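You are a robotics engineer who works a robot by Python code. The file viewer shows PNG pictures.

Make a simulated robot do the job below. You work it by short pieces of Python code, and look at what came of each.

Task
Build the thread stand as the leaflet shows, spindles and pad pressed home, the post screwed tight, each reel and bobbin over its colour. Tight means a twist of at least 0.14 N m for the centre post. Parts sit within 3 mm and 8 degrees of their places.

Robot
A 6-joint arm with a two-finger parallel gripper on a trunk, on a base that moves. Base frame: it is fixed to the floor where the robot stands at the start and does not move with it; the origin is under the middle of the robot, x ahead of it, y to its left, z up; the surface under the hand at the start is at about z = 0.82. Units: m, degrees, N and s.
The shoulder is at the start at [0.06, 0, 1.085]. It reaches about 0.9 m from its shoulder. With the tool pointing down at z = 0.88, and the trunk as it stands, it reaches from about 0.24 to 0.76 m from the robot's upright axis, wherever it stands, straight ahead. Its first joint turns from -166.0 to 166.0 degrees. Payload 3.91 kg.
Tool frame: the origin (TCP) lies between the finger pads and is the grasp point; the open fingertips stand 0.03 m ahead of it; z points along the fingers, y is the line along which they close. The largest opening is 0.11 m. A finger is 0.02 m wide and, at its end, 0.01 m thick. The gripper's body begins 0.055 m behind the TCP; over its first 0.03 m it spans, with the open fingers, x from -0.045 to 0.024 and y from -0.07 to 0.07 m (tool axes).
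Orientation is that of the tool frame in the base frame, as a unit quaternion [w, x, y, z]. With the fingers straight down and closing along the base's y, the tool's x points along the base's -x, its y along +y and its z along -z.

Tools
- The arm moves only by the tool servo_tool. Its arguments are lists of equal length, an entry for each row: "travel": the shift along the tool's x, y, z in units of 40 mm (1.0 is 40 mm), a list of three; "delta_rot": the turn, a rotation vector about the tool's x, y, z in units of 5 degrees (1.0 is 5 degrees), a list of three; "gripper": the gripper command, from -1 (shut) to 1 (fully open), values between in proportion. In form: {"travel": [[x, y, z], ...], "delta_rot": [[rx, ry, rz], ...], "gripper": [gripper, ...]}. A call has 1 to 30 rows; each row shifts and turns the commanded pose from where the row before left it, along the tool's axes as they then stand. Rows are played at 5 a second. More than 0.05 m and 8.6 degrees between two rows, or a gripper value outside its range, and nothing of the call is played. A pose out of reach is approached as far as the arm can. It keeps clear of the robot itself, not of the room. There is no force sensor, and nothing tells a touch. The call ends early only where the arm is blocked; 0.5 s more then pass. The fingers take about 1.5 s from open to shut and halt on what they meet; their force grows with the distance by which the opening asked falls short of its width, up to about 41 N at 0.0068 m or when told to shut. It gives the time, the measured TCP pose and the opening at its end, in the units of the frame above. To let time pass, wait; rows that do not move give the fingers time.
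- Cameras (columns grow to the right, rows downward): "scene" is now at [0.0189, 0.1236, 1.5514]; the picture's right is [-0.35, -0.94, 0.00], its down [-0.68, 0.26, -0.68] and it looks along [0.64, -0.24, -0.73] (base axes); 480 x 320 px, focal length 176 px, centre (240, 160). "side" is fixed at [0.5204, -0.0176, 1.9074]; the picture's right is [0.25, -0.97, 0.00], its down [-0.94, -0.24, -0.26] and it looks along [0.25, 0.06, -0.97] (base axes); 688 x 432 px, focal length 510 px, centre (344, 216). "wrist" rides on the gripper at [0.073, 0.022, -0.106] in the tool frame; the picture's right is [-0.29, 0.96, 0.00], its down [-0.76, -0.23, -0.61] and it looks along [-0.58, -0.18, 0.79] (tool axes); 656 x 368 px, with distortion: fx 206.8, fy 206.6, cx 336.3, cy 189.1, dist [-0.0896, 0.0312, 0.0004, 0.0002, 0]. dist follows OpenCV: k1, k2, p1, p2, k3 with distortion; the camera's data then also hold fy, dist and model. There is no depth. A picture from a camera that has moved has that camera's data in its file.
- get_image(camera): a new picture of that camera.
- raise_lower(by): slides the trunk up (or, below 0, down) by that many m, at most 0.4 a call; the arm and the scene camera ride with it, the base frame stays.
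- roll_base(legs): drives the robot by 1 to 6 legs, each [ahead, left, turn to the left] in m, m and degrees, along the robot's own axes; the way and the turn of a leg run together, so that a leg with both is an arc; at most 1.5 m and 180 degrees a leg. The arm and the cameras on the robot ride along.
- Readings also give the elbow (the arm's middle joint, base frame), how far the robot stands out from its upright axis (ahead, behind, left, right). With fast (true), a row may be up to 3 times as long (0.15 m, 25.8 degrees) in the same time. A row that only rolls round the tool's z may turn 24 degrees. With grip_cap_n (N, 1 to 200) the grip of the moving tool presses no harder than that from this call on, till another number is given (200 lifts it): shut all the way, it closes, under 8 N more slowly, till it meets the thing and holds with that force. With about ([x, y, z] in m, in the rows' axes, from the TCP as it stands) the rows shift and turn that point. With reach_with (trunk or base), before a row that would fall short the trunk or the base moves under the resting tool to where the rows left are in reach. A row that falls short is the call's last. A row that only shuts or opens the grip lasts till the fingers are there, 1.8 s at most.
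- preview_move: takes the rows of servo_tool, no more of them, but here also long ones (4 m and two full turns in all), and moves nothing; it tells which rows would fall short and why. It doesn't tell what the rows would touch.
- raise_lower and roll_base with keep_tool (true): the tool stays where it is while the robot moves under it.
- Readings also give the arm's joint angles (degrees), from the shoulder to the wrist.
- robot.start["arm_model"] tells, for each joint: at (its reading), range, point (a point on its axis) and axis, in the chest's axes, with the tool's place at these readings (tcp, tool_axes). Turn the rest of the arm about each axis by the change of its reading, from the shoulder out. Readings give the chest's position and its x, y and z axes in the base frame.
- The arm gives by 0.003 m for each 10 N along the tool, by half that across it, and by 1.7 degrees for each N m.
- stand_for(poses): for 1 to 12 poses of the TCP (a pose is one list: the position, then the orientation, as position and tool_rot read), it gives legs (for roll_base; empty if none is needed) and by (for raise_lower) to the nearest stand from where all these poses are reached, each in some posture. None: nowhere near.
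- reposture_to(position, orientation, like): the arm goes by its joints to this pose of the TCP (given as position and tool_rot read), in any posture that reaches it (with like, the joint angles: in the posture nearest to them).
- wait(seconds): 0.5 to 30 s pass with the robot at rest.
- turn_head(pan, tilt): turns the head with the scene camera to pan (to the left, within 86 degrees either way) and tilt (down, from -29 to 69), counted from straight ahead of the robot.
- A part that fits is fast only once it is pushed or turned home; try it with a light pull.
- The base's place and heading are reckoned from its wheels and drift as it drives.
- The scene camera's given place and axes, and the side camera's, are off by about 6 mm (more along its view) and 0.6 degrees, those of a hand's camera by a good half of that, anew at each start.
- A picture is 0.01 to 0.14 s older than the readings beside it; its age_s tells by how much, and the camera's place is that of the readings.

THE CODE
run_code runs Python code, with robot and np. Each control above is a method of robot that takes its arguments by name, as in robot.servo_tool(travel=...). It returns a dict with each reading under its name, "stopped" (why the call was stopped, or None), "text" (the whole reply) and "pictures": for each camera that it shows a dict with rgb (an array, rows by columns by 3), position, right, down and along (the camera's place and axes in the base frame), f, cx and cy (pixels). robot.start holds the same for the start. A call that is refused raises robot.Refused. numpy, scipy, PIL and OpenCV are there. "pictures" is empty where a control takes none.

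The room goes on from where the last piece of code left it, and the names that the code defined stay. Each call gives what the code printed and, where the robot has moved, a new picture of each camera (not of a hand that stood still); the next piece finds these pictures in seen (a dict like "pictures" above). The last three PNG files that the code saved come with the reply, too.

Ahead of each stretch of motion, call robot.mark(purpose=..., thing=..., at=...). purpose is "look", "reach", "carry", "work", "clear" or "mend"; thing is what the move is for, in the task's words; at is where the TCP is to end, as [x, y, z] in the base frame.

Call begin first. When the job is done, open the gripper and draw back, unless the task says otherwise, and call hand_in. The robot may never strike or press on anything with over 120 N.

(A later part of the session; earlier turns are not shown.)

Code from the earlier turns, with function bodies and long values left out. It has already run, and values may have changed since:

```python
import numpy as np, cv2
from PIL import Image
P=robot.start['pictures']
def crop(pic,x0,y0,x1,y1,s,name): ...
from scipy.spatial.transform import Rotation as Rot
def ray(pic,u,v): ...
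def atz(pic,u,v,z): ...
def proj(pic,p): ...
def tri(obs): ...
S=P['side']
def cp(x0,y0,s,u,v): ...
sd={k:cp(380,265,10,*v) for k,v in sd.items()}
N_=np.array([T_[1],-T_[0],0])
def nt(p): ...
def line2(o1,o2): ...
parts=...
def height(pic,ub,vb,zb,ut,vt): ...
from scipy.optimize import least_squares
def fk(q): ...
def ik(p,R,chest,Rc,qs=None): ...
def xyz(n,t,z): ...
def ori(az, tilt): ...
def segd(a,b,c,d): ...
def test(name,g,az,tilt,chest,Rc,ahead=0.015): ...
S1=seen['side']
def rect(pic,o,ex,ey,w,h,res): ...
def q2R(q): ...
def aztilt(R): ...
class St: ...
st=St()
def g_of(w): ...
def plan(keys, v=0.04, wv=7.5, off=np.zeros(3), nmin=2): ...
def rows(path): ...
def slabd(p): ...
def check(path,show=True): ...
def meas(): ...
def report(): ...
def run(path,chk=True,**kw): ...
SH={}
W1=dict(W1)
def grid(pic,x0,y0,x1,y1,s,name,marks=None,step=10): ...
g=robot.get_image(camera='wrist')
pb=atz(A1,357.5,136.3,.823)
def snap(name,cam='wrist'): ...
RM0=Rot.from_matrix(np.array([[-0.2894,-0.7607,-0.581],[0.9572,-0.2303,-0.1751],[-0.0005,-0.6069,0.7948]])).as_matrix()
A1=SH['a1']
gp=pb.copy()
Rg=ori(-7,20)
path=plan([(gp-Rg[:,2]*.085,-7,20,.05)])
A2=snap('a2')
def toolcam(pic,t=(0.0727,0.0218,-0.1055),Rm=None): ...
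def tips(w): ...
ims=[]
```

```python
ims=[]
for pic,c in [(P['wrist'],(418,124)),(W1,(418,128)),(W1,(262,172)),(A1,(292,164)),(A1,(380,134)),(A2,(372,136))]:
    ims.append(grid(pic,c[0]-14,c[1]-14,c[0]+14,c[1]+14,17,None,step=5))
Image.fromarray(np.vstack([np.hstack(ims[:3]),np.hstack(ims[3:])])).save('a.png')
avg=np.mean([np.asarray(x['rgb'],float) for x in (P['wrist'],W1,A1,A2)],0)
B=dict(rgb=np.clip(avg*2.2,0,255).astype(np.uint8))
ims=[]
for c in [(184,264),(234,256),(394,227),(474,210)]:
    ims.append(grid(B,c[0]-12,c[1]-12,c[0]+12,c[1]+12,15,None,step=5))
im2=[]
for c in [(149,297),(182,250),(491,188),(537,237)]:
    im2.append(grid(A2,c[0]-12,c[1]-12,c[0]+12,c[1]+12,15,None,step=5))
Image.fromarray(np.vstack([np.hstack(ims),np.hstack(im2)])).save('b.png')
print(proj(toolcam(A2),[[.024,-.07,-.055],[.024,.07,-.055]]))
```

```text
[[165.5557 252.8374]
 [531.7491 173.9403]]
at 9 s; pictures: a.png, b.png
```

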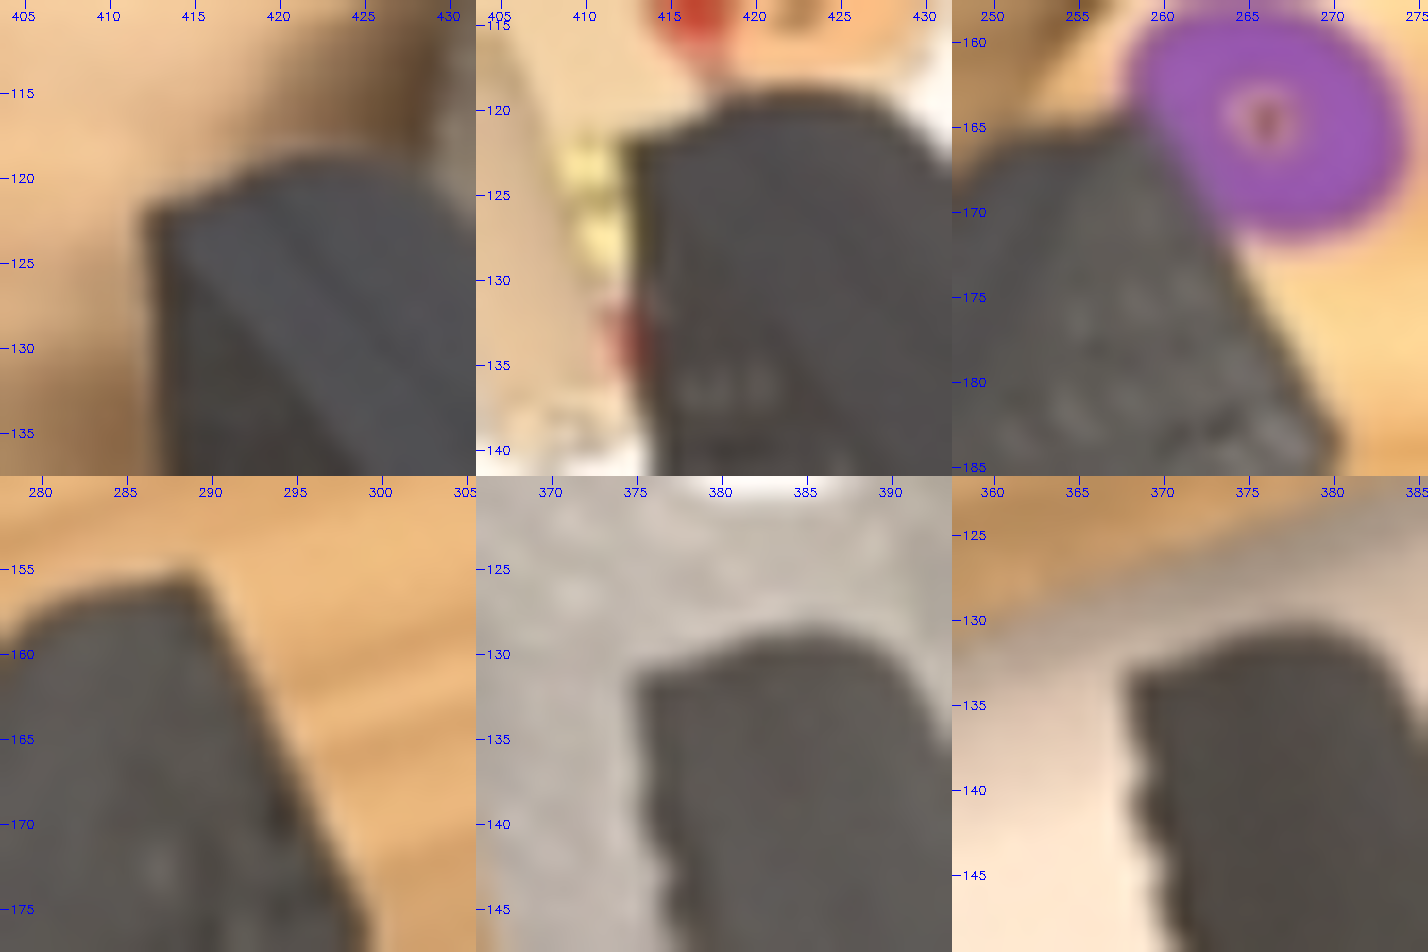

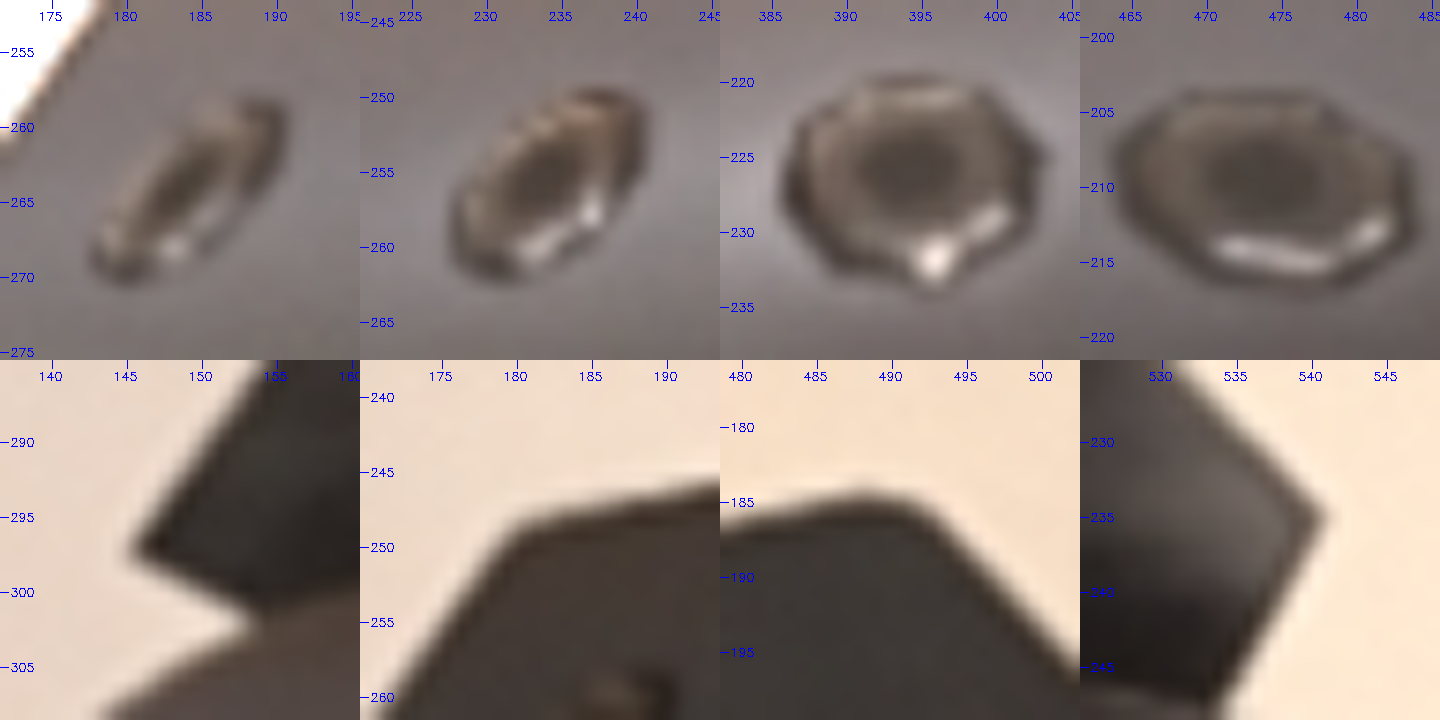

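```python
TM0=np.array([0.0727,0.0218,-0.1055])
def blob(pic,u,v,rad=3.5,sign=-1):
    g=np.asarray(pic['rgb'],float).mean(2)
    for _ in range(4):
        x0,y0=int(round(u)),int(round(v));k=int(rad+2)
        Y,X=np.mgrid[y0-k:y0+k+1,x0-k:x0+k+1];I=sign*g[y0-k:y0+k+1,x0-k:x0+k+1];d=np.hypot(X-u,Y-v)
        bg=np.median(I[(d>rad-.7)&(d<rad+.9)]);pk=I[d<rad].max()
        w=np.clip((I-bg)/(pk-bg)-.2,0,.6)*(d<rad);u,v=(w*X).sum()/w.sum(),(w*Y).sum()/w.sum()
    return float(u),float(v)
Savg=dict(S);Savg['rgb']=np.mean([np.asarray(S['rgb'],float),np.asarray(S1['rgb'],float)],0)
OBS=[]  # (pic name, point name, u, v, sigma)
def add(pn,name,uv,s=.25): 
    global OBS
    OBS=[o for o in OBS if not(o[0]==pn and o[1]==name)]+[(pn,name,float(uv[0]),float(uv[1]),s)]
for k in sd: add('S','h_'+k,blob(Savg,*sd[k],rad=2.2),.15)
for k in parts:
    if k[:2] in('r_','b_'): add('S',k,blob(Savg,*cp(160,60,5,*parts[k][:2]),rad=3),.15)
for i in range(1,7): add('S',f'c{i}',np.array(cp(160,60,5,*parts[f's{i}'][:2]))+[0,-.3],.6)
for k,uv in dict(yellow=(418,252),green=(341,271),blue=(216,197),purple=(129,63),red=(250,45),orange=(397,154)).items(): add('a1','h_'+k,blob(A1,*cp(0,0,2.4,*uv),rad=2.6 if k in('yellow','green','orange') else 4),.3)
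for k,uv in [('r_orange',(921,268)),('r_blue',(855,75)),('r_yellow',(1097,137)),('b_blue',(727,145)),('b_green',(844,294)),('b_yellow',(1342,33))]: add('a1',k,blob(A1,*cp(0,0,2.4,*uv),rad=4),.2)
add('a2','b_green',blob(A2,314.2,60.8,5.5),.15);add('a2','r_orange',blob(A2,369.6,30.3,6.5),.15)
add('a1','post',(364.2,170.7),.3);add('a2','post',(336.5,148.3),.3);add('S','post',cp(160,60,5,1071,417),.4)
for n,a1,a2 in [('c6',(410.2,126.9),(416.7,66.0)),('c5',(435.8,118.2),(462.8,47.2)),('c4',(461.9,109.3),(515.8,24.8))]: add('a1',n,a1,.5);add('a2',n,a2,.3)
add('a1','c3',(490.0,100.2),.5);add('a1','c2',(519.7,90.0),.5);add('a1','c1',(552.3,78.8),.5)
add('a1','rk1',(396.7,122.2),.4);add('a2','rk1',(393.7,58.6),.3);add('a1','rk2',(398.7,134.4),.4);add('a2','rk2',(397.6,80.9),.3)
for n,a1,a2,s_ in [('t6',(421.4,147.1),(440.0,100.6),(878,322)),('t5',None,(496.6,80.6),(787,277)),('t4',None,(565.1,54.3),(697,232)),('t3',(512.8,118.3),None,(607,184)),('t2',(548,107.3),None,(518,143)),('t1',(589.7,93.9),None,(433,96))]:
    if a1: add('a1',n,a1,.6)
    if a2: add('a2',n,a2,.8)
    add('S',n,cp(160,60,5,*s_),.6)
GF=[(.11,-1,1,259.3,163.6),(.11,-1,-1,270.8,183.5),(.11,1,1,411.9,121.6),(.11,1,-1,413.8,147.5),(.06,-1,1,289.5,154.9),(.06,-1,-1,299.6,176.2),(.06,1,1,374.8,131.1),(.05,-1,1,295.7,153.4),(.05,-1,-1,305.1,174.6),(.05,1,1,367.6,132.9)]
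SCR=[(183.9,264.0),(233.8,255.5),(394.1,225.7),(474.1,208.9)];RAIL=[(145.0,297.2),(541.0,235.0)]
cal=St();cal.t=TM0.copy();cal.R=RM0.copy();cal.pts={};cal.cor={}
def mkcam(pic,p,R):
    d=dict(pic);d['position']=p;d['right'],d['down'],d['along']=R.T;return d
def Rcam(pic):
    return Rot.from_matrix(np.array([pic['right'],pic['down'],pic['along']]).T).as_matrix()
def toolof(pic):
    R=Rcam(pic)@RM0.T;return np.array(pic['position'])-R@TM0,R
def wc(pic,t=None,Rm=None,c=None):
    t=cal.t if t is None else t;Rm=cal.R if Rm is None else Rm
    p,R=toolof(pic)
    if c is not None: p=p+c[:3];R=Rot.from_rotvec(c[3:]).as_matrix()@R
    return mkcam(pic,p+R@t,R@Rm)
def gripres(t,Rm,gp_):
    tc=toolcam(A2,t,Rm);gap,hw,tz,sa,sb,sz,sx,ry,rz,rx=gp_
    a=proj(tc,[[sx_*hw,s*(w/2+gap),tz] for w,s,sx_,_,_ in GF])-np.array([g[3:] for g in GF])
    b=proj(tc,[[sx,y,sz] for y in(-sa,-sb,sb,sa)])-SCR
    c=proj(tc,[[rx,-ry,rz],[rx,ry,rz]])-RAIL
    return np.r_[a.ravel()/.35,b.ravel()/.25,c.ravel()/.4,(hw-.01)/.001,(tz-.03)/.001,(sx-.02)/.005,(rx-.024)/.005]
GP0=np.array([.0015,.01,.03,.05,.025,-.06,.02,.065,-.07,.024])
def BA(sp=.0004,sr=.08,extra=None,verbose=True):
    pics=sorted({o[0] for o in OBS}-{'S'});cnt={}
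    for o in OBS: cnt[o[1]]=cnt.get(o[1],0)+1
    names=sorted(k for k in cnt if cnt[k]>1);ix={k:i for i,k in enumerate(names)}
    X0=np.array([cal.pts[k] if k in cal.pts else tri([(S if o[0]=='S' else wc(SH[o[0]]),o[2],o[3]) for o in OBS if o[1]==k])[0] for k in names])
    by={pn:[o for o in OBS if o[0]==pn and o[1] in ix] for pn in pics+['S']}
    arr={pn:(np.array([ix[o[1]] for o in v],int),np.array([o[2:4] for o in v]),np.array([o[4] for o in v])) for pn,v in by.items()}
    n0=22+6*len(pics)
    def unp(x): return TM0+x[:3],Rot.from_rotvec(x[3:6]).as_matrix()@RM0,x[6:16],x[16:22],x[22:n0].reshape(-1,6),x[n0:].reshape(-1,3)
    def f(x,det=False):
        t,Rm,gp_,sc,cs,X=unp(x);out=[x[:3]/.003,x[3:6]/np.radians(.35),gripres(t,Rm,gp_),sc[:3]/.012,sc[3:]/np.radians(.8),(cs[:,:3]/sp).ravel(),(cs[:,3:]/np.radians(sr)).ravel()];D={}
        for pn,c in list(zip(pics,cs))+[('S',None)]:
            cam=mkcam(S,S['position']+sc[:3],Rot.from_rotvec(sc[3:]).as_matrix()@Rcam(S)) if pn=='S' else wc(SH[pn],t,Rm,c)
            i,uv,s=arr[pn]
            if len(i): e=np.atleast_2d(proj(cam,X[i]))-uv;D[pn]=e;out.append((e/s[:,None]).ravel())
        if extra: out.append(extra({k:X[i] for k,i in ix.items()}))
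        return D if det else np.concatenate(out)
    x0=np.r_[np.zeros(6),GP0,np.zeros(6+6*len(pics)),X0.ravel()]
    r=least_squares(f,x0,x_scale=1e-3,loss='soft_l1',f_scale=2)
    t,Rm,gp_,sc,cs,X=unp(r.x);cal.t,cal.R,cal.gp=t,Rm,gp_;cal.pts.update({k:X[i] for k,i in ix.items()});cal.cor.update(dict(zip(pics,cs)))
    cal.S=mkcam(S,S['position']+sc[:3],Rot.from_rotvec(sc[3:]).as_matrix()@Rcam(S))
    sdv=np.sqrt(np.diag(np.linalg.pinv(r.jac.T@r.jac)));cal.sd={k:sdv[n0+3*i:n0+3*i+3] for k,i in ix.items()}
    print('cost',round(r.cost,1),'n',len(r.fun)-len(r.x),'mount dt',np.round(r.x[:3]*1000,2),'+-',np.round(sdv[:3]*1000,2),'dr',np.round(np.degrees(r.x[3:6]),2),'+-',np.round(np.degrees(sdv[3:6]),2),'grip',np.round(gp_*1000,1))
    if verbose:
        D=f(r.x,True)
        for pn,c in zip(pics,cs): print(pn,np.round(c[:3]*1000,2),np.round(np.degrees(c[3:]),2),'rms %.2f'%np.sqrt((D[pn]**2).mean()))
        print('S',np.round(sc[:3]*1000,1),np.round(np.degrees(sc[3:]),2),'rms %.2f'%np.sqrt((D['S']**2).mean()))
        for k in names: print(k,np.round(nt(cal.pts[k])*1000,1),np.round(cal.sd[k]*1000,1))
COL=['yellow','green','blue','purple','red','orange']
def extra(X):
    o=[]
    for grp in (['h_'+c for c in COL],['r_'+c for c in COL],['b_'+c for c in COL],[f'c{i}' for i in range(1,7)],[f't{i}' for i in range(1,7)]):
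        z=np.array([X[k][2] for k in grp if k in X]);o+=list((z-z.mean())/.0002)
    for i in range(1,7): o+=list((X[f't{i}']-X[f'c{i}'])[:2]/.0012)
    return np.array(o)
BA(extra=extra)
print(np.round(gripres(cal.t,cal.R,cal.gp),1))
```

```text
cost 19.6 n 103 mount dt [-3.57  0.78  0.93] +- [0.6  0.35 1.25] dr [ 0.34 -0.34 -0.16] +- [0.08 0.19 0.1 ] grip [  1.7   9.8  29.6  46.6  25.5 -66.5  24.4  56.  -76.7  23.4]
a1 [0.41 0.29 0.22] [ 0.02 -0.04  0.01] rms 0.12
a2 [-0.4  -0.28 -0.22] [-0.02  0.02  0.02] rms 0.07
S [-10.7  -5.    3.5] [ 0.25 -0.26 -0.11] rms 0.19
b_blue [742.5 227.3 841.6] [0.9 0.8 2.3]
b_green [863.8 259.2 841.6] [1.2 0.8 2.3]
b_yellow [822.1 559.7 841.6] [1.5 1.6 2.3]
c1 [909.1 578.  851.3] [2.1 1.7 2.3]
c2 [908.4 532.9 851.3] [2.  1.5 2.3]
c3 [908.4 488.  851.3] [1.9 1.2 2.3]
c4 [907.7 442.6 851.3] [1.8 1.1 2.3]
c5 [907.3 397.7 851.3] [1.7 0.8 2.3]
c6 [907.2 352.8 851.3] [1.7 0.7 2.3]
h_blue [640.4 -75.8 840.1] [1.4 2.4 2.6]
h_green [699.6 -56.4 840.2] [1.2 2.4 2.6]
h_orange [665.7  45.9 840.2] [1.1 1.7 2.6]
h_purple [593.8 -34.4 840.1] [1.6 2.1 2.6]
h_red [606.6  26.6 840.1] [1.4 1.7 2.6]
h_yellow [712.1   4.6 840.2] [1.1 2.  2.6]
post [902.6 257.8 928.5] [1.6 0.9 2. ]
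r_blue [732.9 307.7 870.5] [0.9 0.6 2.5]
r_orange [849.4 314.7 870.5] [1.3 0.6 2.5]
r_yellow [810.  424.  870.5] [1.3 0.9 2.5]
rk1 [897.3 334.  838.3] [4.8 0.7 8. ]
rk2 [914.4 331.3 852.3] [ 8.1  0.7 11.5]
t1 [909.4 577.9 911.9] [2.1 1.6 1.9]
t2 [908.6 532.7 911.9] [2.  1.4 1.9]
t3 [908.7 488.  911.9] [1.9 1.2 1.9]
t4 [907.9 442.3 911.9] [1.9 1.1 1.9]
t5 [907.8 397.7 911.9] [1.8 0.9 1.9]
t6 [907.4 353.  911.9] [1.7 0.7 1.9]
[-0.  -0.3  1.2 -0.1 -0.5  0.   0.5 -0.5 -1.   0.1 -0.3 -0.2  0.2  0.6 -0.8 -0.7  0.9  0.1  0.2  1.  -0.6 -0.1  0.4 -0.6  0.3 -0.3 -0.1  0.9  0.1
  1.1 -0.1 -0.7 -0.2 -0.4  0.9 -0.1]
at 9 s; pictures: none, as the robot has not moved
```

```python
gp=cal.pts['post'].copy();gp[2]=.906
Rg=ori(-7,20);tg=gp-Rg[:,2]*.008
robot.mark(purpose="reach",thing="centre post",at=tg.tolist())
run(plan([(tg,-7,20,.045)],v=.025))
A3=snap('a3')
def grip(w,**kw):
    st.r=robot.servo_tool(travel=[[0,0,0]],delta_rot=[[0,0,0]],gripper=[g_of(w)],**kw);st.w=w;report()
def wcam(name): return wc(SH[name],c=cal.cor.get(name))
def circ(c,r,R=np.eye(3),n=24):
    a=np.linspace(0,2*np.pi,n,endpoint=False);return c+(np.c_[np.cos(a),np.sin(a),0*a]*r)@R.T
pt=cal.pts['post']
grid(A3,260,0,420,240,5,'a.png',proj(wcam('a3'),np.vstack([circ(pt,.011),circ(pt-[0,0,.098],.011)])))
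```

```text
{'rows': 6.0, 'ikerr': 0.0, 'fore': 0.085, 'wrist': 0.239, 'hand': 0.165, 'q4': 21.112, 'q7': 0.742, 'reach': 0.677}
t 10.9 stop None ntz [0.8992 0.259  0.9126] az/tilt/roll [-6.92 19.7  -0.05] meas-cmd mm [-0.63  0.86 -0.92] w 0.0454 q [6.3, 83.3, 0.0, 21.2, -0.3, 55.9, 0.7] chest z 1.1458
a3 cam in read tool [  71.88   21.47 -104.99] in cmd tool [  72.36   22.16 -104.75] rot vs cmd [0.22 0.31 0.05] vs read [0.2  0.01 0.14]
at 11 s; pictures: scene, wrist, side, a.png
```

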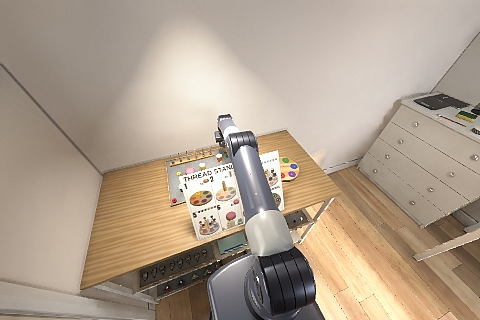

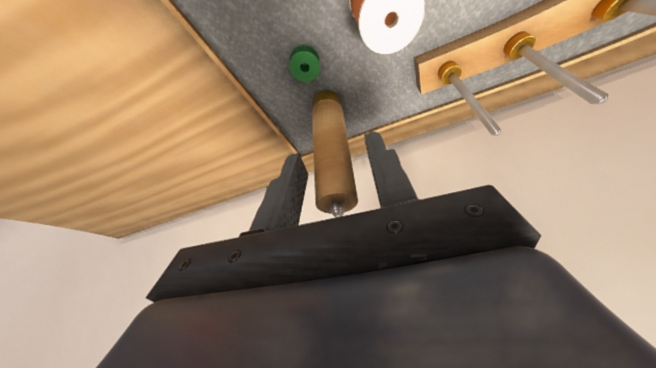

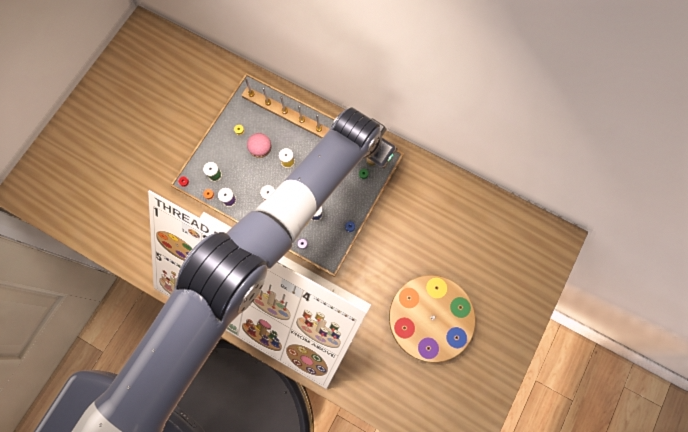

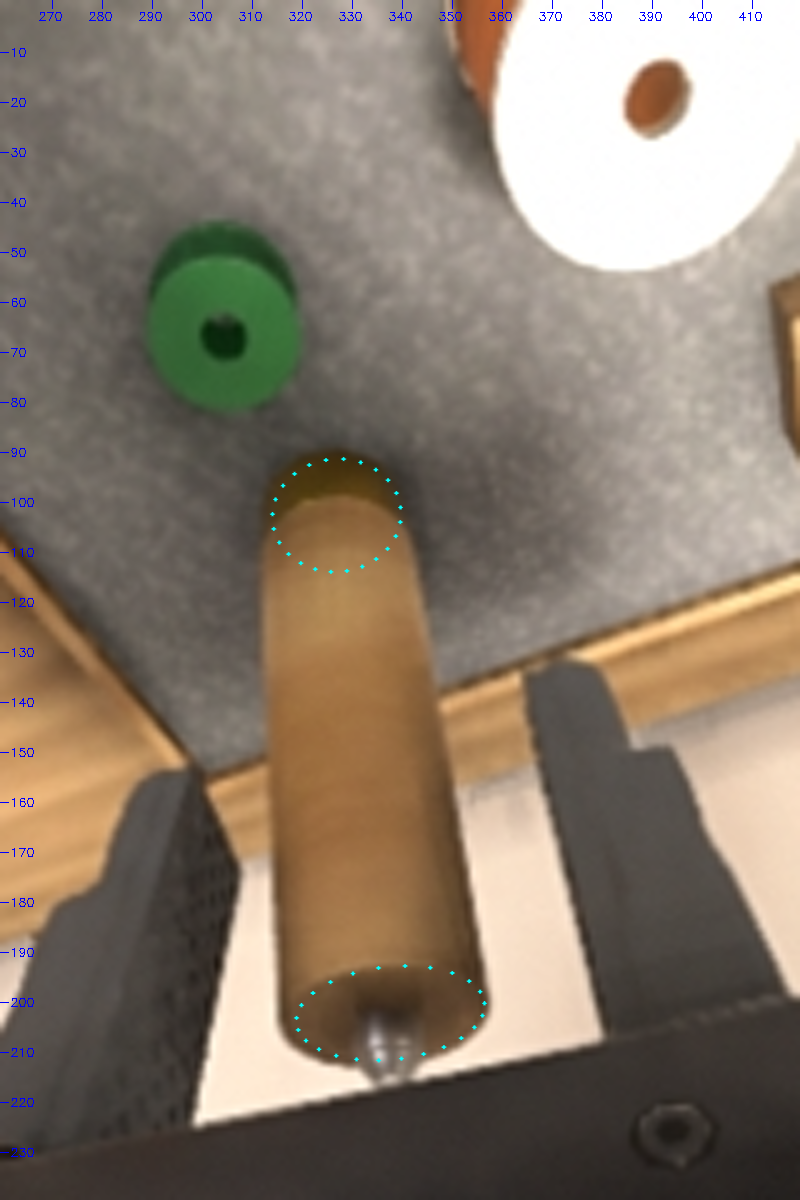

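```python
grip(0)
A4=snap('a4')
DC=np.mean([cal.pts['h_'+c] for c in COL],0);print(nt(DC))
OFF=np.array([0,0,.008])
robot.mark(purpose="carry",thing="centre post",at=(DC+[0,0,.085]).tolist())
g0=st.p+st.R@OFF
run(plan([(g0+[0,0,.035]-.003*N_,-7,20,0),(xyz(.85,.2,.985),-4,20,0),(xyz(.71,.045,.99),12,20,0)],off=OFF))
A5=snap('a5')
Image.fromarray(np.hstack([grid(A4,280,60,400,230,6,None),grid(A5,280,60,400,230,6,None)])).save('a.png')
crop(A5,0,0,656,250,2.4,'b.png')
```

```text
t 11.7 stop None ntz [0.899  0.2584 0.9125] az/tilt/roll [-7.   19.9   0.13] meas-cmd mm [-0.89  0.27 -1.02] w 0.0237 q [6.4, 83.0, 0.0, 21.9, -0.1, 55.1, 0.6] chest z 1.1458
a4 cam in read tool [  72.98   21.34 -105.17] in cmd tool [  73.99   21.35 -104.7 ] rot vs cmd [-0.03  0.03  0.08] vs read [ 0.09 -0.08  0.03]
[ 0.653  -0.0149  0.8401]
{'rows': 11.0, 'ikerr': 0.0, 'fore': 0.091, 'wrist': 0.121, 'hand': 0.038, 'q4': 21.587, 'q7': 55.495, 'reach': 0.676}
t 14.9 stop None ntz [0.7069 0.0434 0.9974] az/tilt/roll [11.71 19.81  0.  ] meas-cmd mm [-0.44 -1.07 -0.12] w 0.0237 q [33.0, 56.9, 0.0, 60.4, 18.3, 49.9, -55.0] chest z 1.1472
a5 cam in read tool [  72.64   22.67 -105.14] in cmd tool [  72.83   22.25 -105.45] rot vs cmd [0.11 0.09 0.34] vs read [ 0.01 -0.1   0.07]
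at 15 s; pictures: scene, wrist, side, a.png, b.png
```

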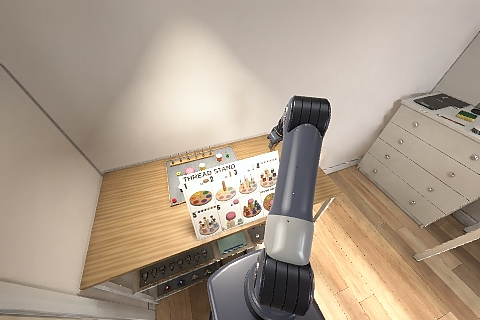

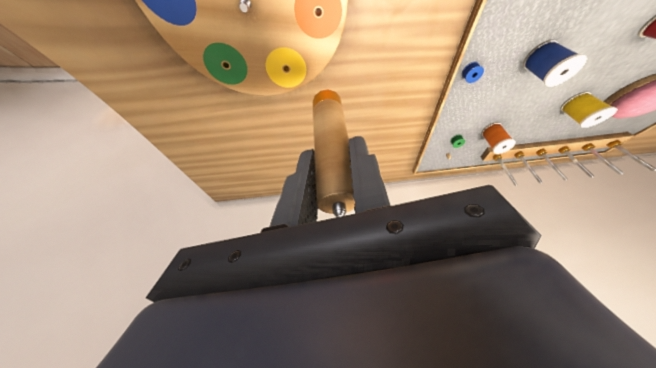

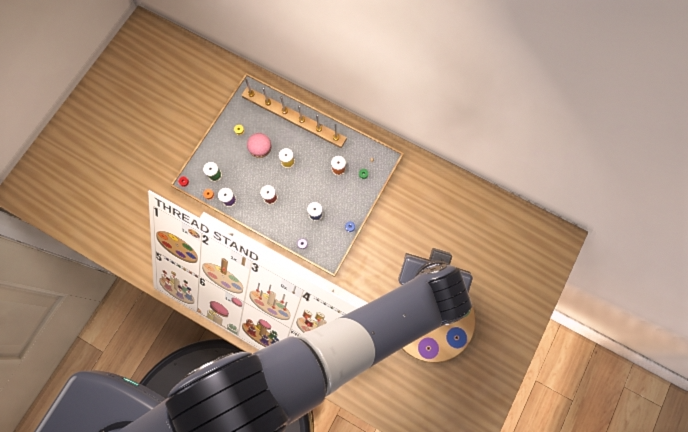

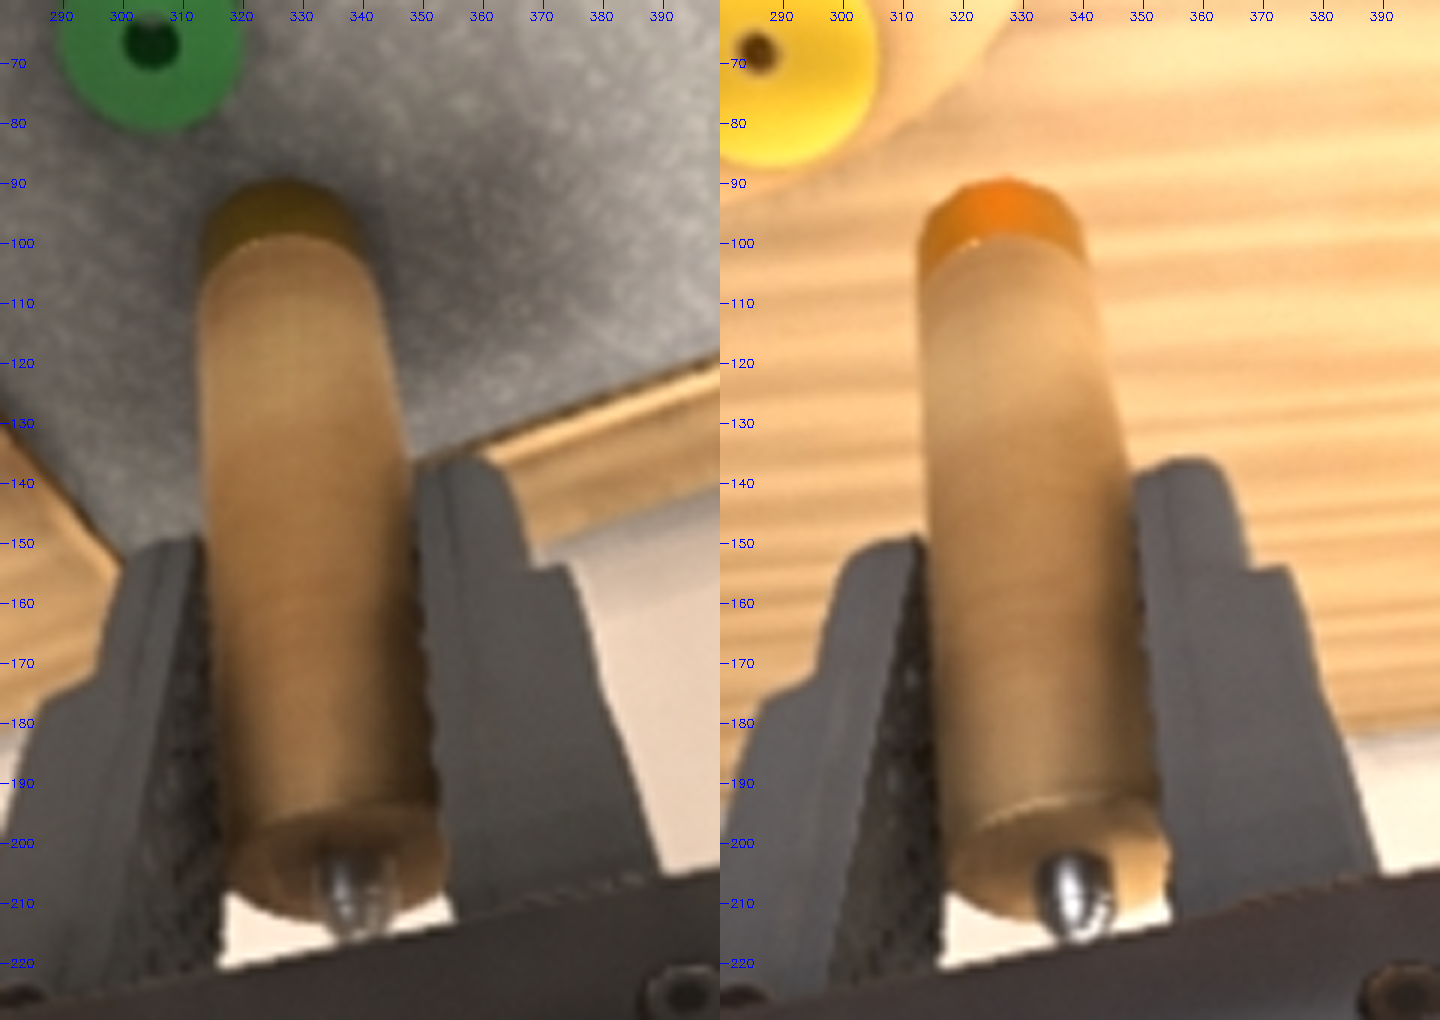

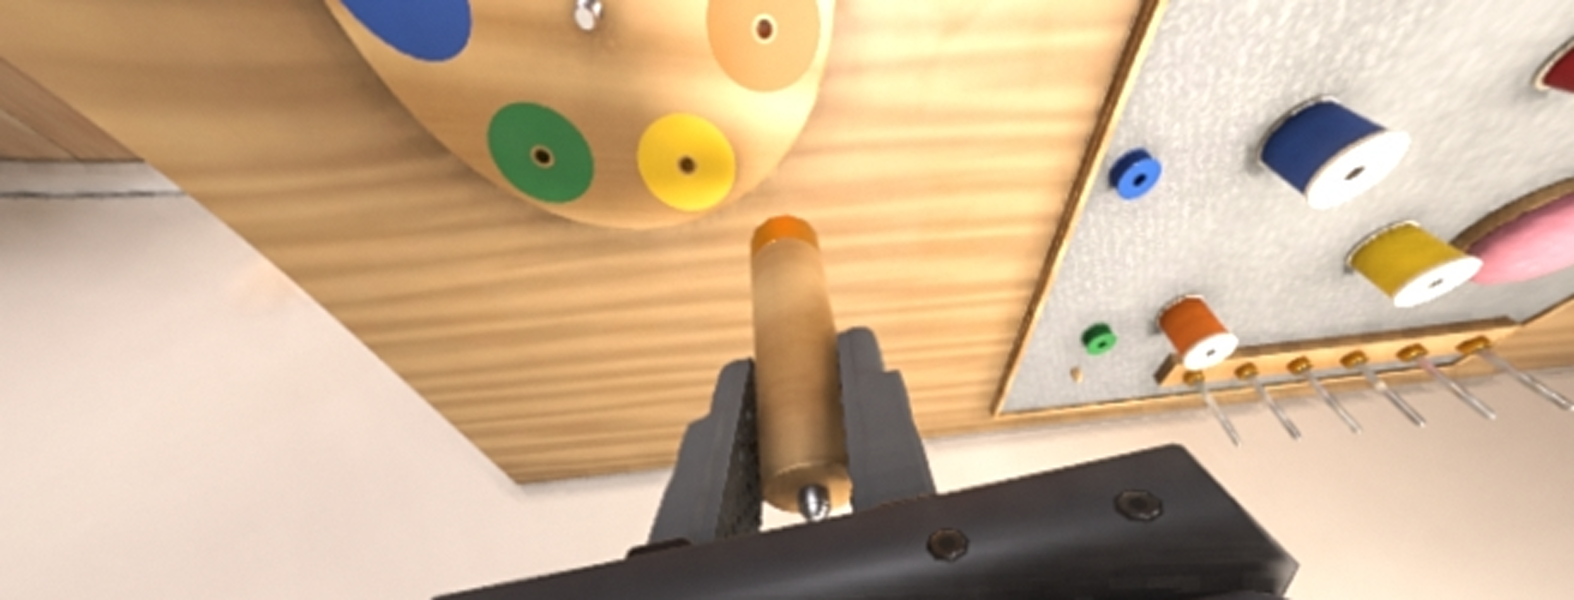

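```python
from scipy.ndimage import map_coordinates
def samp(pic,uv):
    im=np.asarray(pic['rgb'],float);uv=np.asarray(uv)
    return np.stack([map_coordinates(im[...,c],[uv[...,1],uv[...,0]],order=1,mode='nearest') for c in range(3)],-1)
def inimg(pic,uv,m=1.5):
    h,w=pic['rgb'].shape[:2];return (uv[...,0]>m)&(uv[...,0]<w-1-m)&(uv[...,1]>m)&(uv[...,1]<h-1-m)
def fitcircle(cam,c,r,span=.004,n=72,mincon=25,fixr=False,R=np.eye(3),col=None,tol=45,it=3,ang=None):
    c=np.array(c,float);a=np.linspace(0,2*np.pi,n,endpoint=False) if ang is None else np.radians(np.linspace(ang[0],ang[1],n))
    D2=np.c_[np.cos(a),np.sin(a)];D=np.c_[D2,0*a]@R.T
    for k in range(it):
        s=np.linspace(-span,span,41);Pp=c+D[:,None,:]*(r+s)[None,:,None]
        if ((Pp-cam['position'])@cam['along']).min()<.02: return None
        uv=proj(cam,Pp.reshape(-1,3)).reshape(n,41,2);I=samp(cam,uv)
        i0=I[:,:5].mean(1);i1=I[:,-5:].mean(1);dv=i1-i0;con=np.linalg.norm(dv,axis=1)
        ok=inimg(cam,uv).all(1)&(con>mincon)
        if col is not None: ok&=col(i0,i1)
        if ok.sum()<10: return None
        t=np.einsum('nkc,nc->nk',I-i0[:,None],dv)/np.maximum(con,1e-6)[:,None]**2
        E=[]
        for j in np.where(ok)[0]:
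            x=np.where((t[j,:-1]<.5)&(t[j,1:]>=.5))[0]
            if len(x)==0: continue
            x=x[np.argmin(abs(x-20))];e=s[x]+(.5-t[j,x])/(t[j,x+1]-t[j,x])*(s[1]-s[0]);E.append(D2[j]*(r+e))
        E=np.array(E)
        if len(E)<10: return None
        f=lambda x:np.r_[np.linalg.norm(E-x[:2],axis=1)-x[2],(x[2]-r)*(30 if fixr else 0)]
        o=least_squares(f,[0,0,r],loss='cauchy',f_scale=.0002,x_scale=1e-3);c=c+R@np.r_[o.x[:2],0];r=o.x[2]
        span=max(span*.75,min(span,.002))
    res=np.abs(o.fun[:-1]);good=res<.0005
    return dict(c=c,r=r,n=int(good.sum()),rms=float(np.sqrt((res[good]**2).mean())) if good.any() else 9,uv=proj(cam,c))
def iscol(name):
    hh=dict(yellow=(42,62),green=(110,160),blue=(205,240),purple=(265,300),red=(340,372),orange=(16,36))[name]
    def f(i0,i1):
        hsv=cv2.cvtColor(np.clip(i0,0,255).astype(np.float32)[None]/255,cv2.COLOR_RGB2HSV)[0];h=hsv[:,0].copy()
        if name=='red':h[h<30]+=360
        h1=cv2.cvtColor(np.clip(i1,0,255).astype(np.float32)[None]/255,cv2.COLOR_RGB2HSV)[0]
        return (h>hh[0])&(h<hh[1])&(hsv[:,1]>.3)&(h1[:,0]>20)&(h1[:,0]<55)&(h1[:,1]>.12)&(h1[:,2]>.5)
    return f
RCOL=.0215
def discobs(name,store=True,minn=40):
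    cam=wcam(name) if name!='S' else mkcam(Savg,cal.S['position'],Rcam(cal.S));out={}
    for c in COL:
        o=fitcircle(cam,cal.pts['h_'+c],RCOL,col=iscol(c),mincon=20)
        if o and o['n']>=minn:
            out[c]=o;print(name,c,'d',np.round(nt(o['c']-cal.pts['h_'+c])[:2]*1000,2),'r %.2f n %d rms %.2f'%(o['r']*1000,o['n'],o['rms']*1000))
            if store: add(name,'h_'+c,o['uv'],.12 if o['n']>60 else .25)
    return out
robot.mark(purpose="carry",thing="centre post",at=(DC+[0,0,.085]).tolist())
hv=DC.copy();hv[2]=.952
run(plan([(hv,35,20,0)],off=OFF,v=.03))
A6=snap('a6')
for n in ['S','a1','a5','a6']: discobs(n)
crop(A6,0,0,656,250,2.4,'b.png')
```

```text
{'rows': 6.0, 'ikerr': 0.0, 'fore': 0.146, 'wrist': 0.121, 'hand': 0.046, 'q4': 56.046, 'q7': 89.09, 'reach': 0.59}
t 16.4 stop None ntz [ 0.6503 -0.0171  0.9595] az/tilt/roll [35.13 19.94  0.22] meas-cmd mm [-0.46 -0.6  -0.02] w 0.0237 q [42.5, 62.9, 0.0, 55.8, 22.9, 59.1, -89.2] chest z 1.1473
a6 cam in read tool [  73.41   22.97 -102.6 ] in cmd tool [  74.     22.25 -103.  ] rot vs cmd [-0.28  0.    0.04] vs read [-0.03 -0.06  0.08]
S yellow d [ 0.26 -0.07] r 21.69 n 72 rms 0.18
S blue d [-0.11  0.07] r 20.97 n 56 rms 0.14
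S red d [ 0.02 -0.15] r 21.08 n 72 rms 0.16
S orange d [0.08 0.02] r 21.19 n 72 rms 0.14
a1 yellow d [ 0.2  -0.46] r 21.62 n 72 rms 0.13
a1 blue d [-0.02  0.07] r 21.14 n 72 rms 0.11
a1 purple d [0.41 0.13] r 21.30 n 50 rms 0.11
a1 red d [ 0.29 -0.14] r 21.23 n 50 rms 0.08
a1 orange d [ 0.17 -0.2 ] r 21.39 n 72 rms 0.12
a5 yellow d [-0.73  0.59] r 21.58 n 71 rms 0.07
a5 green d [-1.29  0.66] r 21.35 n 47 rms 0.06
a6 green d [-2.22  1.3 ] r 21.17 n 46 rms 0.06
a6 blue d [-1.86  1.62] r 21.25 n 72 rms 0.06
a6 red d [-1.39  1.25] r 21.31 n 51 rms 0.07
a6 orange d [-1.5   1.11] r 21.32 n 64 rms 0.10
at 16 s; pictures: scene, wrist, side, b.png
```

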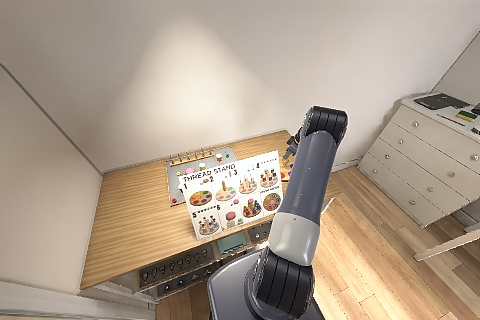

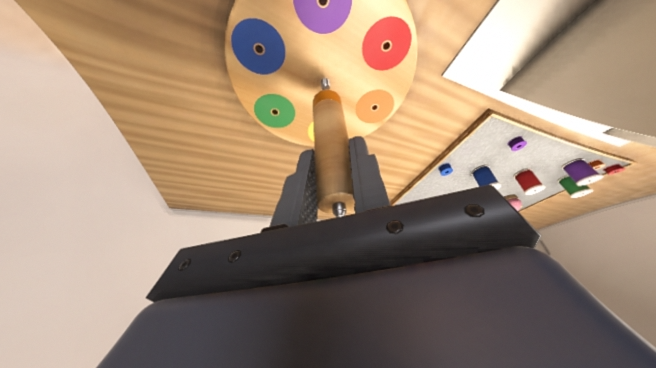

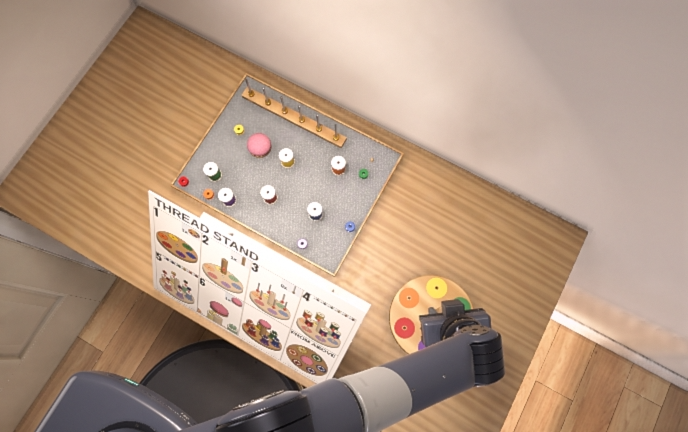

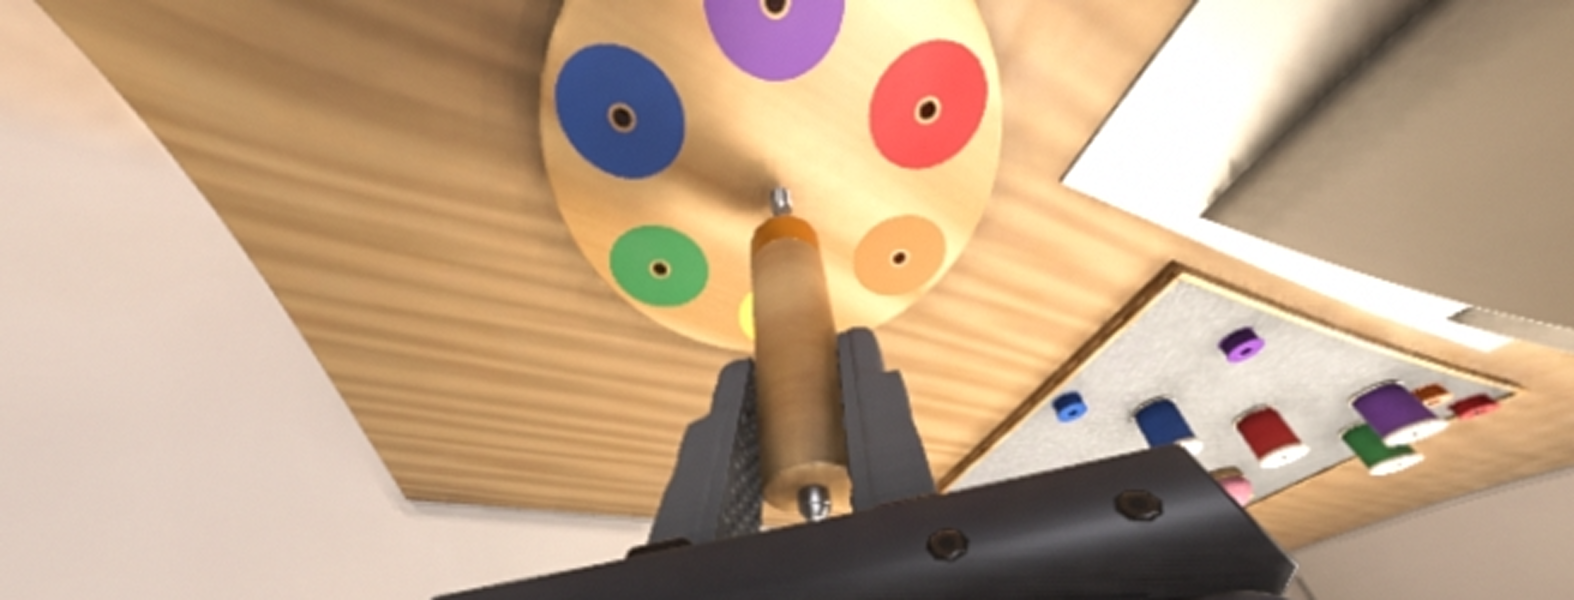

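```python
def camtool(pic):
    R=Rcam(pic)@RM0.T;return np.array(pic['position'])-R@TM0,R
CB=np.array([-.0003,0,-.0007])  # mean (true - commanded)
def toolof(pic):
    if 'fp' in pic: return pic['fp'],pic['fR']
    p1,R1=camtool(pic);ps=[p1,pic['tp']];Rs=[R1,pic['tR']];w=[1,2.];wr=[1,1]
    if not pic.get('contact'): ps.append(pic['cp']+CB);Rs.append(pic['cR']);w.append(1.5);wr.append(.3)
    pic['fp']=np.average(ps,0,w);pic['fR']=Rot.from_matrix(np.array(Rs)).mean(wr).as_matrix()
    return pic['fp'],pic['fR']
cal.cor={}
white=lambda i0,i1:(i0.min(1)>205)&(i0.min(1)-i1.min(1)>25)
RR=.0148
def reelobs(name,cols=COL,minn=35,guess=None):
    cam=wcam(name) if name!='S' else mkcam(Savg,cal.S['position'],Rcam(cal.S))
    for c in cols:
        k='r_'+c;g=cal.pts[k] if k in cal.pts else guess[k]
        o=fitcircle(cam,g,RR,col=white,span=.004)
        if o and o['n']>=minn and abs(o['r']-RR)<.0012:
            print(name,k,'d',np.round(nt(o['c']-g)[:2]*1000,2),'r %.2f n %d rms %.2f'%(o['r']*1000,o['n'],o['rms']*1000));add(name,k,o['uv'],.2 if o['n']>55 else .35)
GS={o[1]:atz(cal.S,o[2],o[3],.8705 if o[1][0]=='r' else .8416) for o in OBS if o[0]=='S' and o[1][:2] in('r_','b_')}
for n in ['a1','a2','a3','a4','a5','a6']: reelobs(n,guess=GS)
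add('a3','b_green',(304.5,66.2),.3);add('a4','b_green',(305.0,66.2),.3)
for n,k,uv,rad in [('a5','b_blue',(1139,179),4),('a5','b_green',(1102,344),2.5),('a6','b_purple',(1244,351),2.8),('a6','b_blue',(1070,410),2.5)]: add(n,k,blob(SH[n],*cp(0,0,2.4,*uv),rad=rad),.3)
add('a6','h_purple',blob(A6,*cp(0,0,2.4,774,2),rad=1) if 0 else cp(0,0,2.4,774,2),.6)
add('a5','h_orange',cp(0,0,2.4,764.5,28),.3)
add('a3','post',(336.3,202.4),.4)
def extra(X):
    o=[]
    for grp in (['h_'+c for c in COL],['r_'+c for c in COL],['b_'+c for c in COL],[f'c{i}' for i in range(1,7)],[f't{i}' for i in range(1,7)]):
        z=np.array([X[k][2] for k in grp if k in X]);o+=list((z-z.mean())/.0003)
    for i in range(1,7): o+=list((X[f't{i}']-X[f'c{i}'])[:2]/.0012)
    Hh=np.array([X['h_'+c] for c in COL]);m=Hh.mean(0);z=(Hh[:,0]-m[0])+1j*(Hh[:,1]-m[1]);z=z*np.exp(1j*np.pi/3*np.arange(6));z=z-z.mean()
    return np.r_[o,z.real/.0001,z.imag/.0001]
BA(extra=extra,sp=.0004,sr=.07)
for u,v in [(1200,215),(1060,181),(1450,318),(1490,351)]: print(nt(atz(wcam('a6'),*cp(0,0,2.4,u,v),.828)))
grid(A6,295,60,360,125,16,'a.png',step=5)
grid(A6,420,0,656,210,6,'b.png')
```

```text
a1 r_yellow d [-0.35 -0.14] r 15.99 n 69 rms 0.23
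a1 r_blue d [-0.65  0.33] r 15.81 n 68 rms 0.14
a3 r_orange d [-1.07 -0.15] r 15.91 n 44 rms 0.11
a4 r_orange d [-1.24  0.1 ] r 15.91 n 44 rms 0.10
cost 26.5 n 149 mount dt [-4.03  0.98  1.5 ] +- [0.46 0.24 1.1 ] dr [ 0.4  -0.23 -0.09] +- [0.06 0.11 0.06] grip [  1.6   9.8  30.   46.7  25.6 -65.8  23.9  56.  -76.1  23. ]
a1 [0.09 0.22 0.43] [-0.03  0.03  0.01] rms 0.11
a2 [-0.45  0.04 -0.62] [ 0.01  0.03 -0.02] rms 0.07
a3 [ 0.07 -0.02  0.09] [-0.01 -0.01  0.02] rms 0.14
a4 [ 0.11 -0.28  0.1 ] [-0.01 -0.01  0.01] rms 0.09
a5 [ 0.29 -0.13  0.12] [ 0.02 -0.04 -0.01] rms 0.16
a6 [-0.13  0.16 -0.2 ] [-0.  0.  0.] rms 0.19
S [-9.9 -4.3  1.7] [ 0.25 -0.2  -0.2 ] rms 0.20
b_blue [741.9 227.5 840.5] [0.6 0.4 1. ]
b_green [863.1 259.  840.5] [0.6 0.4 1. ]
b_purple [659.5 299.6 840.6] [0.8 0.6 1. ]
b_yellow [822.  559.6 840.6] [0.9 0.9 1. ]
c1 [908.6 577.1 850.8] [1.5 1.2 1.6]
c2 [907.8 532.2 850.8] [1.4 1.1 1.6]
c3 [907.8 487.4 850.8] [1.4 1.  1.6]
c4 [906.9 442.3 850.8] [1.2 0.9 1.6]
c5 [906.6 397.4 850.8] [1.1 0.7 1.6]
c6 [906.4 352.6 850.8] [1.1 0.5 1.6]
h_blue [639.2 -74.9 840.8] [0.7 0.4 0.9]
h_green [698.3 -55.7 840.8] [0.7 0.4 0.9]
h_orange [664.9  46.6 840.8] [0.7 0.3 0.9]
h_purple [593.1 -33.4 840.8] [0.8 0.4 1. ]
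h_red [605.9  27.3 840.8] [0.7 0.4 0.9]
h_yellow [711.1   5.1 840.9] [0.6 0.3 0.9]
post [901.6 257.8 928.2] [0.9 0.6 1.2]
r_blue [732.5 308.  869.5] [0.7 0.4 1.6]
r_orange [848.9 314.6 869.5] [0.8 0.4 1.5]
r_yellow [809.8 423.9 869.5] [0.9 0.7 1.6]
rk1 [896.5 333.8 837.7] [4.5 0.5 7.6]
rk2 [913.7 331.2 851.6] [ 7.7  0.6 11.1]
t1 [908.9 577.  911.4] [1.4 1.2 1.4]
t2 [908.  531.9 911.4] [1.4 1.1 1.4]
t3 [908.1 487.3 911.4] [1.4 1.  1.4]
t4 [907.2 442.  911.4] [1.3 0.9 1.4]
t5 [907.1 397.5 911.4] [1.2 0.8 1.4]
t6 [906.7 352.8 911.4] [1.2 0.6 1.4]
[0.6058 0.1882 0.828 ]
[0.6153 0.1053 0.828 ]
[0.607  0.4389 0.828 ]
[0.618  0.5226 0.828 ]
at 16 s; pictures: a.png, b.png
```

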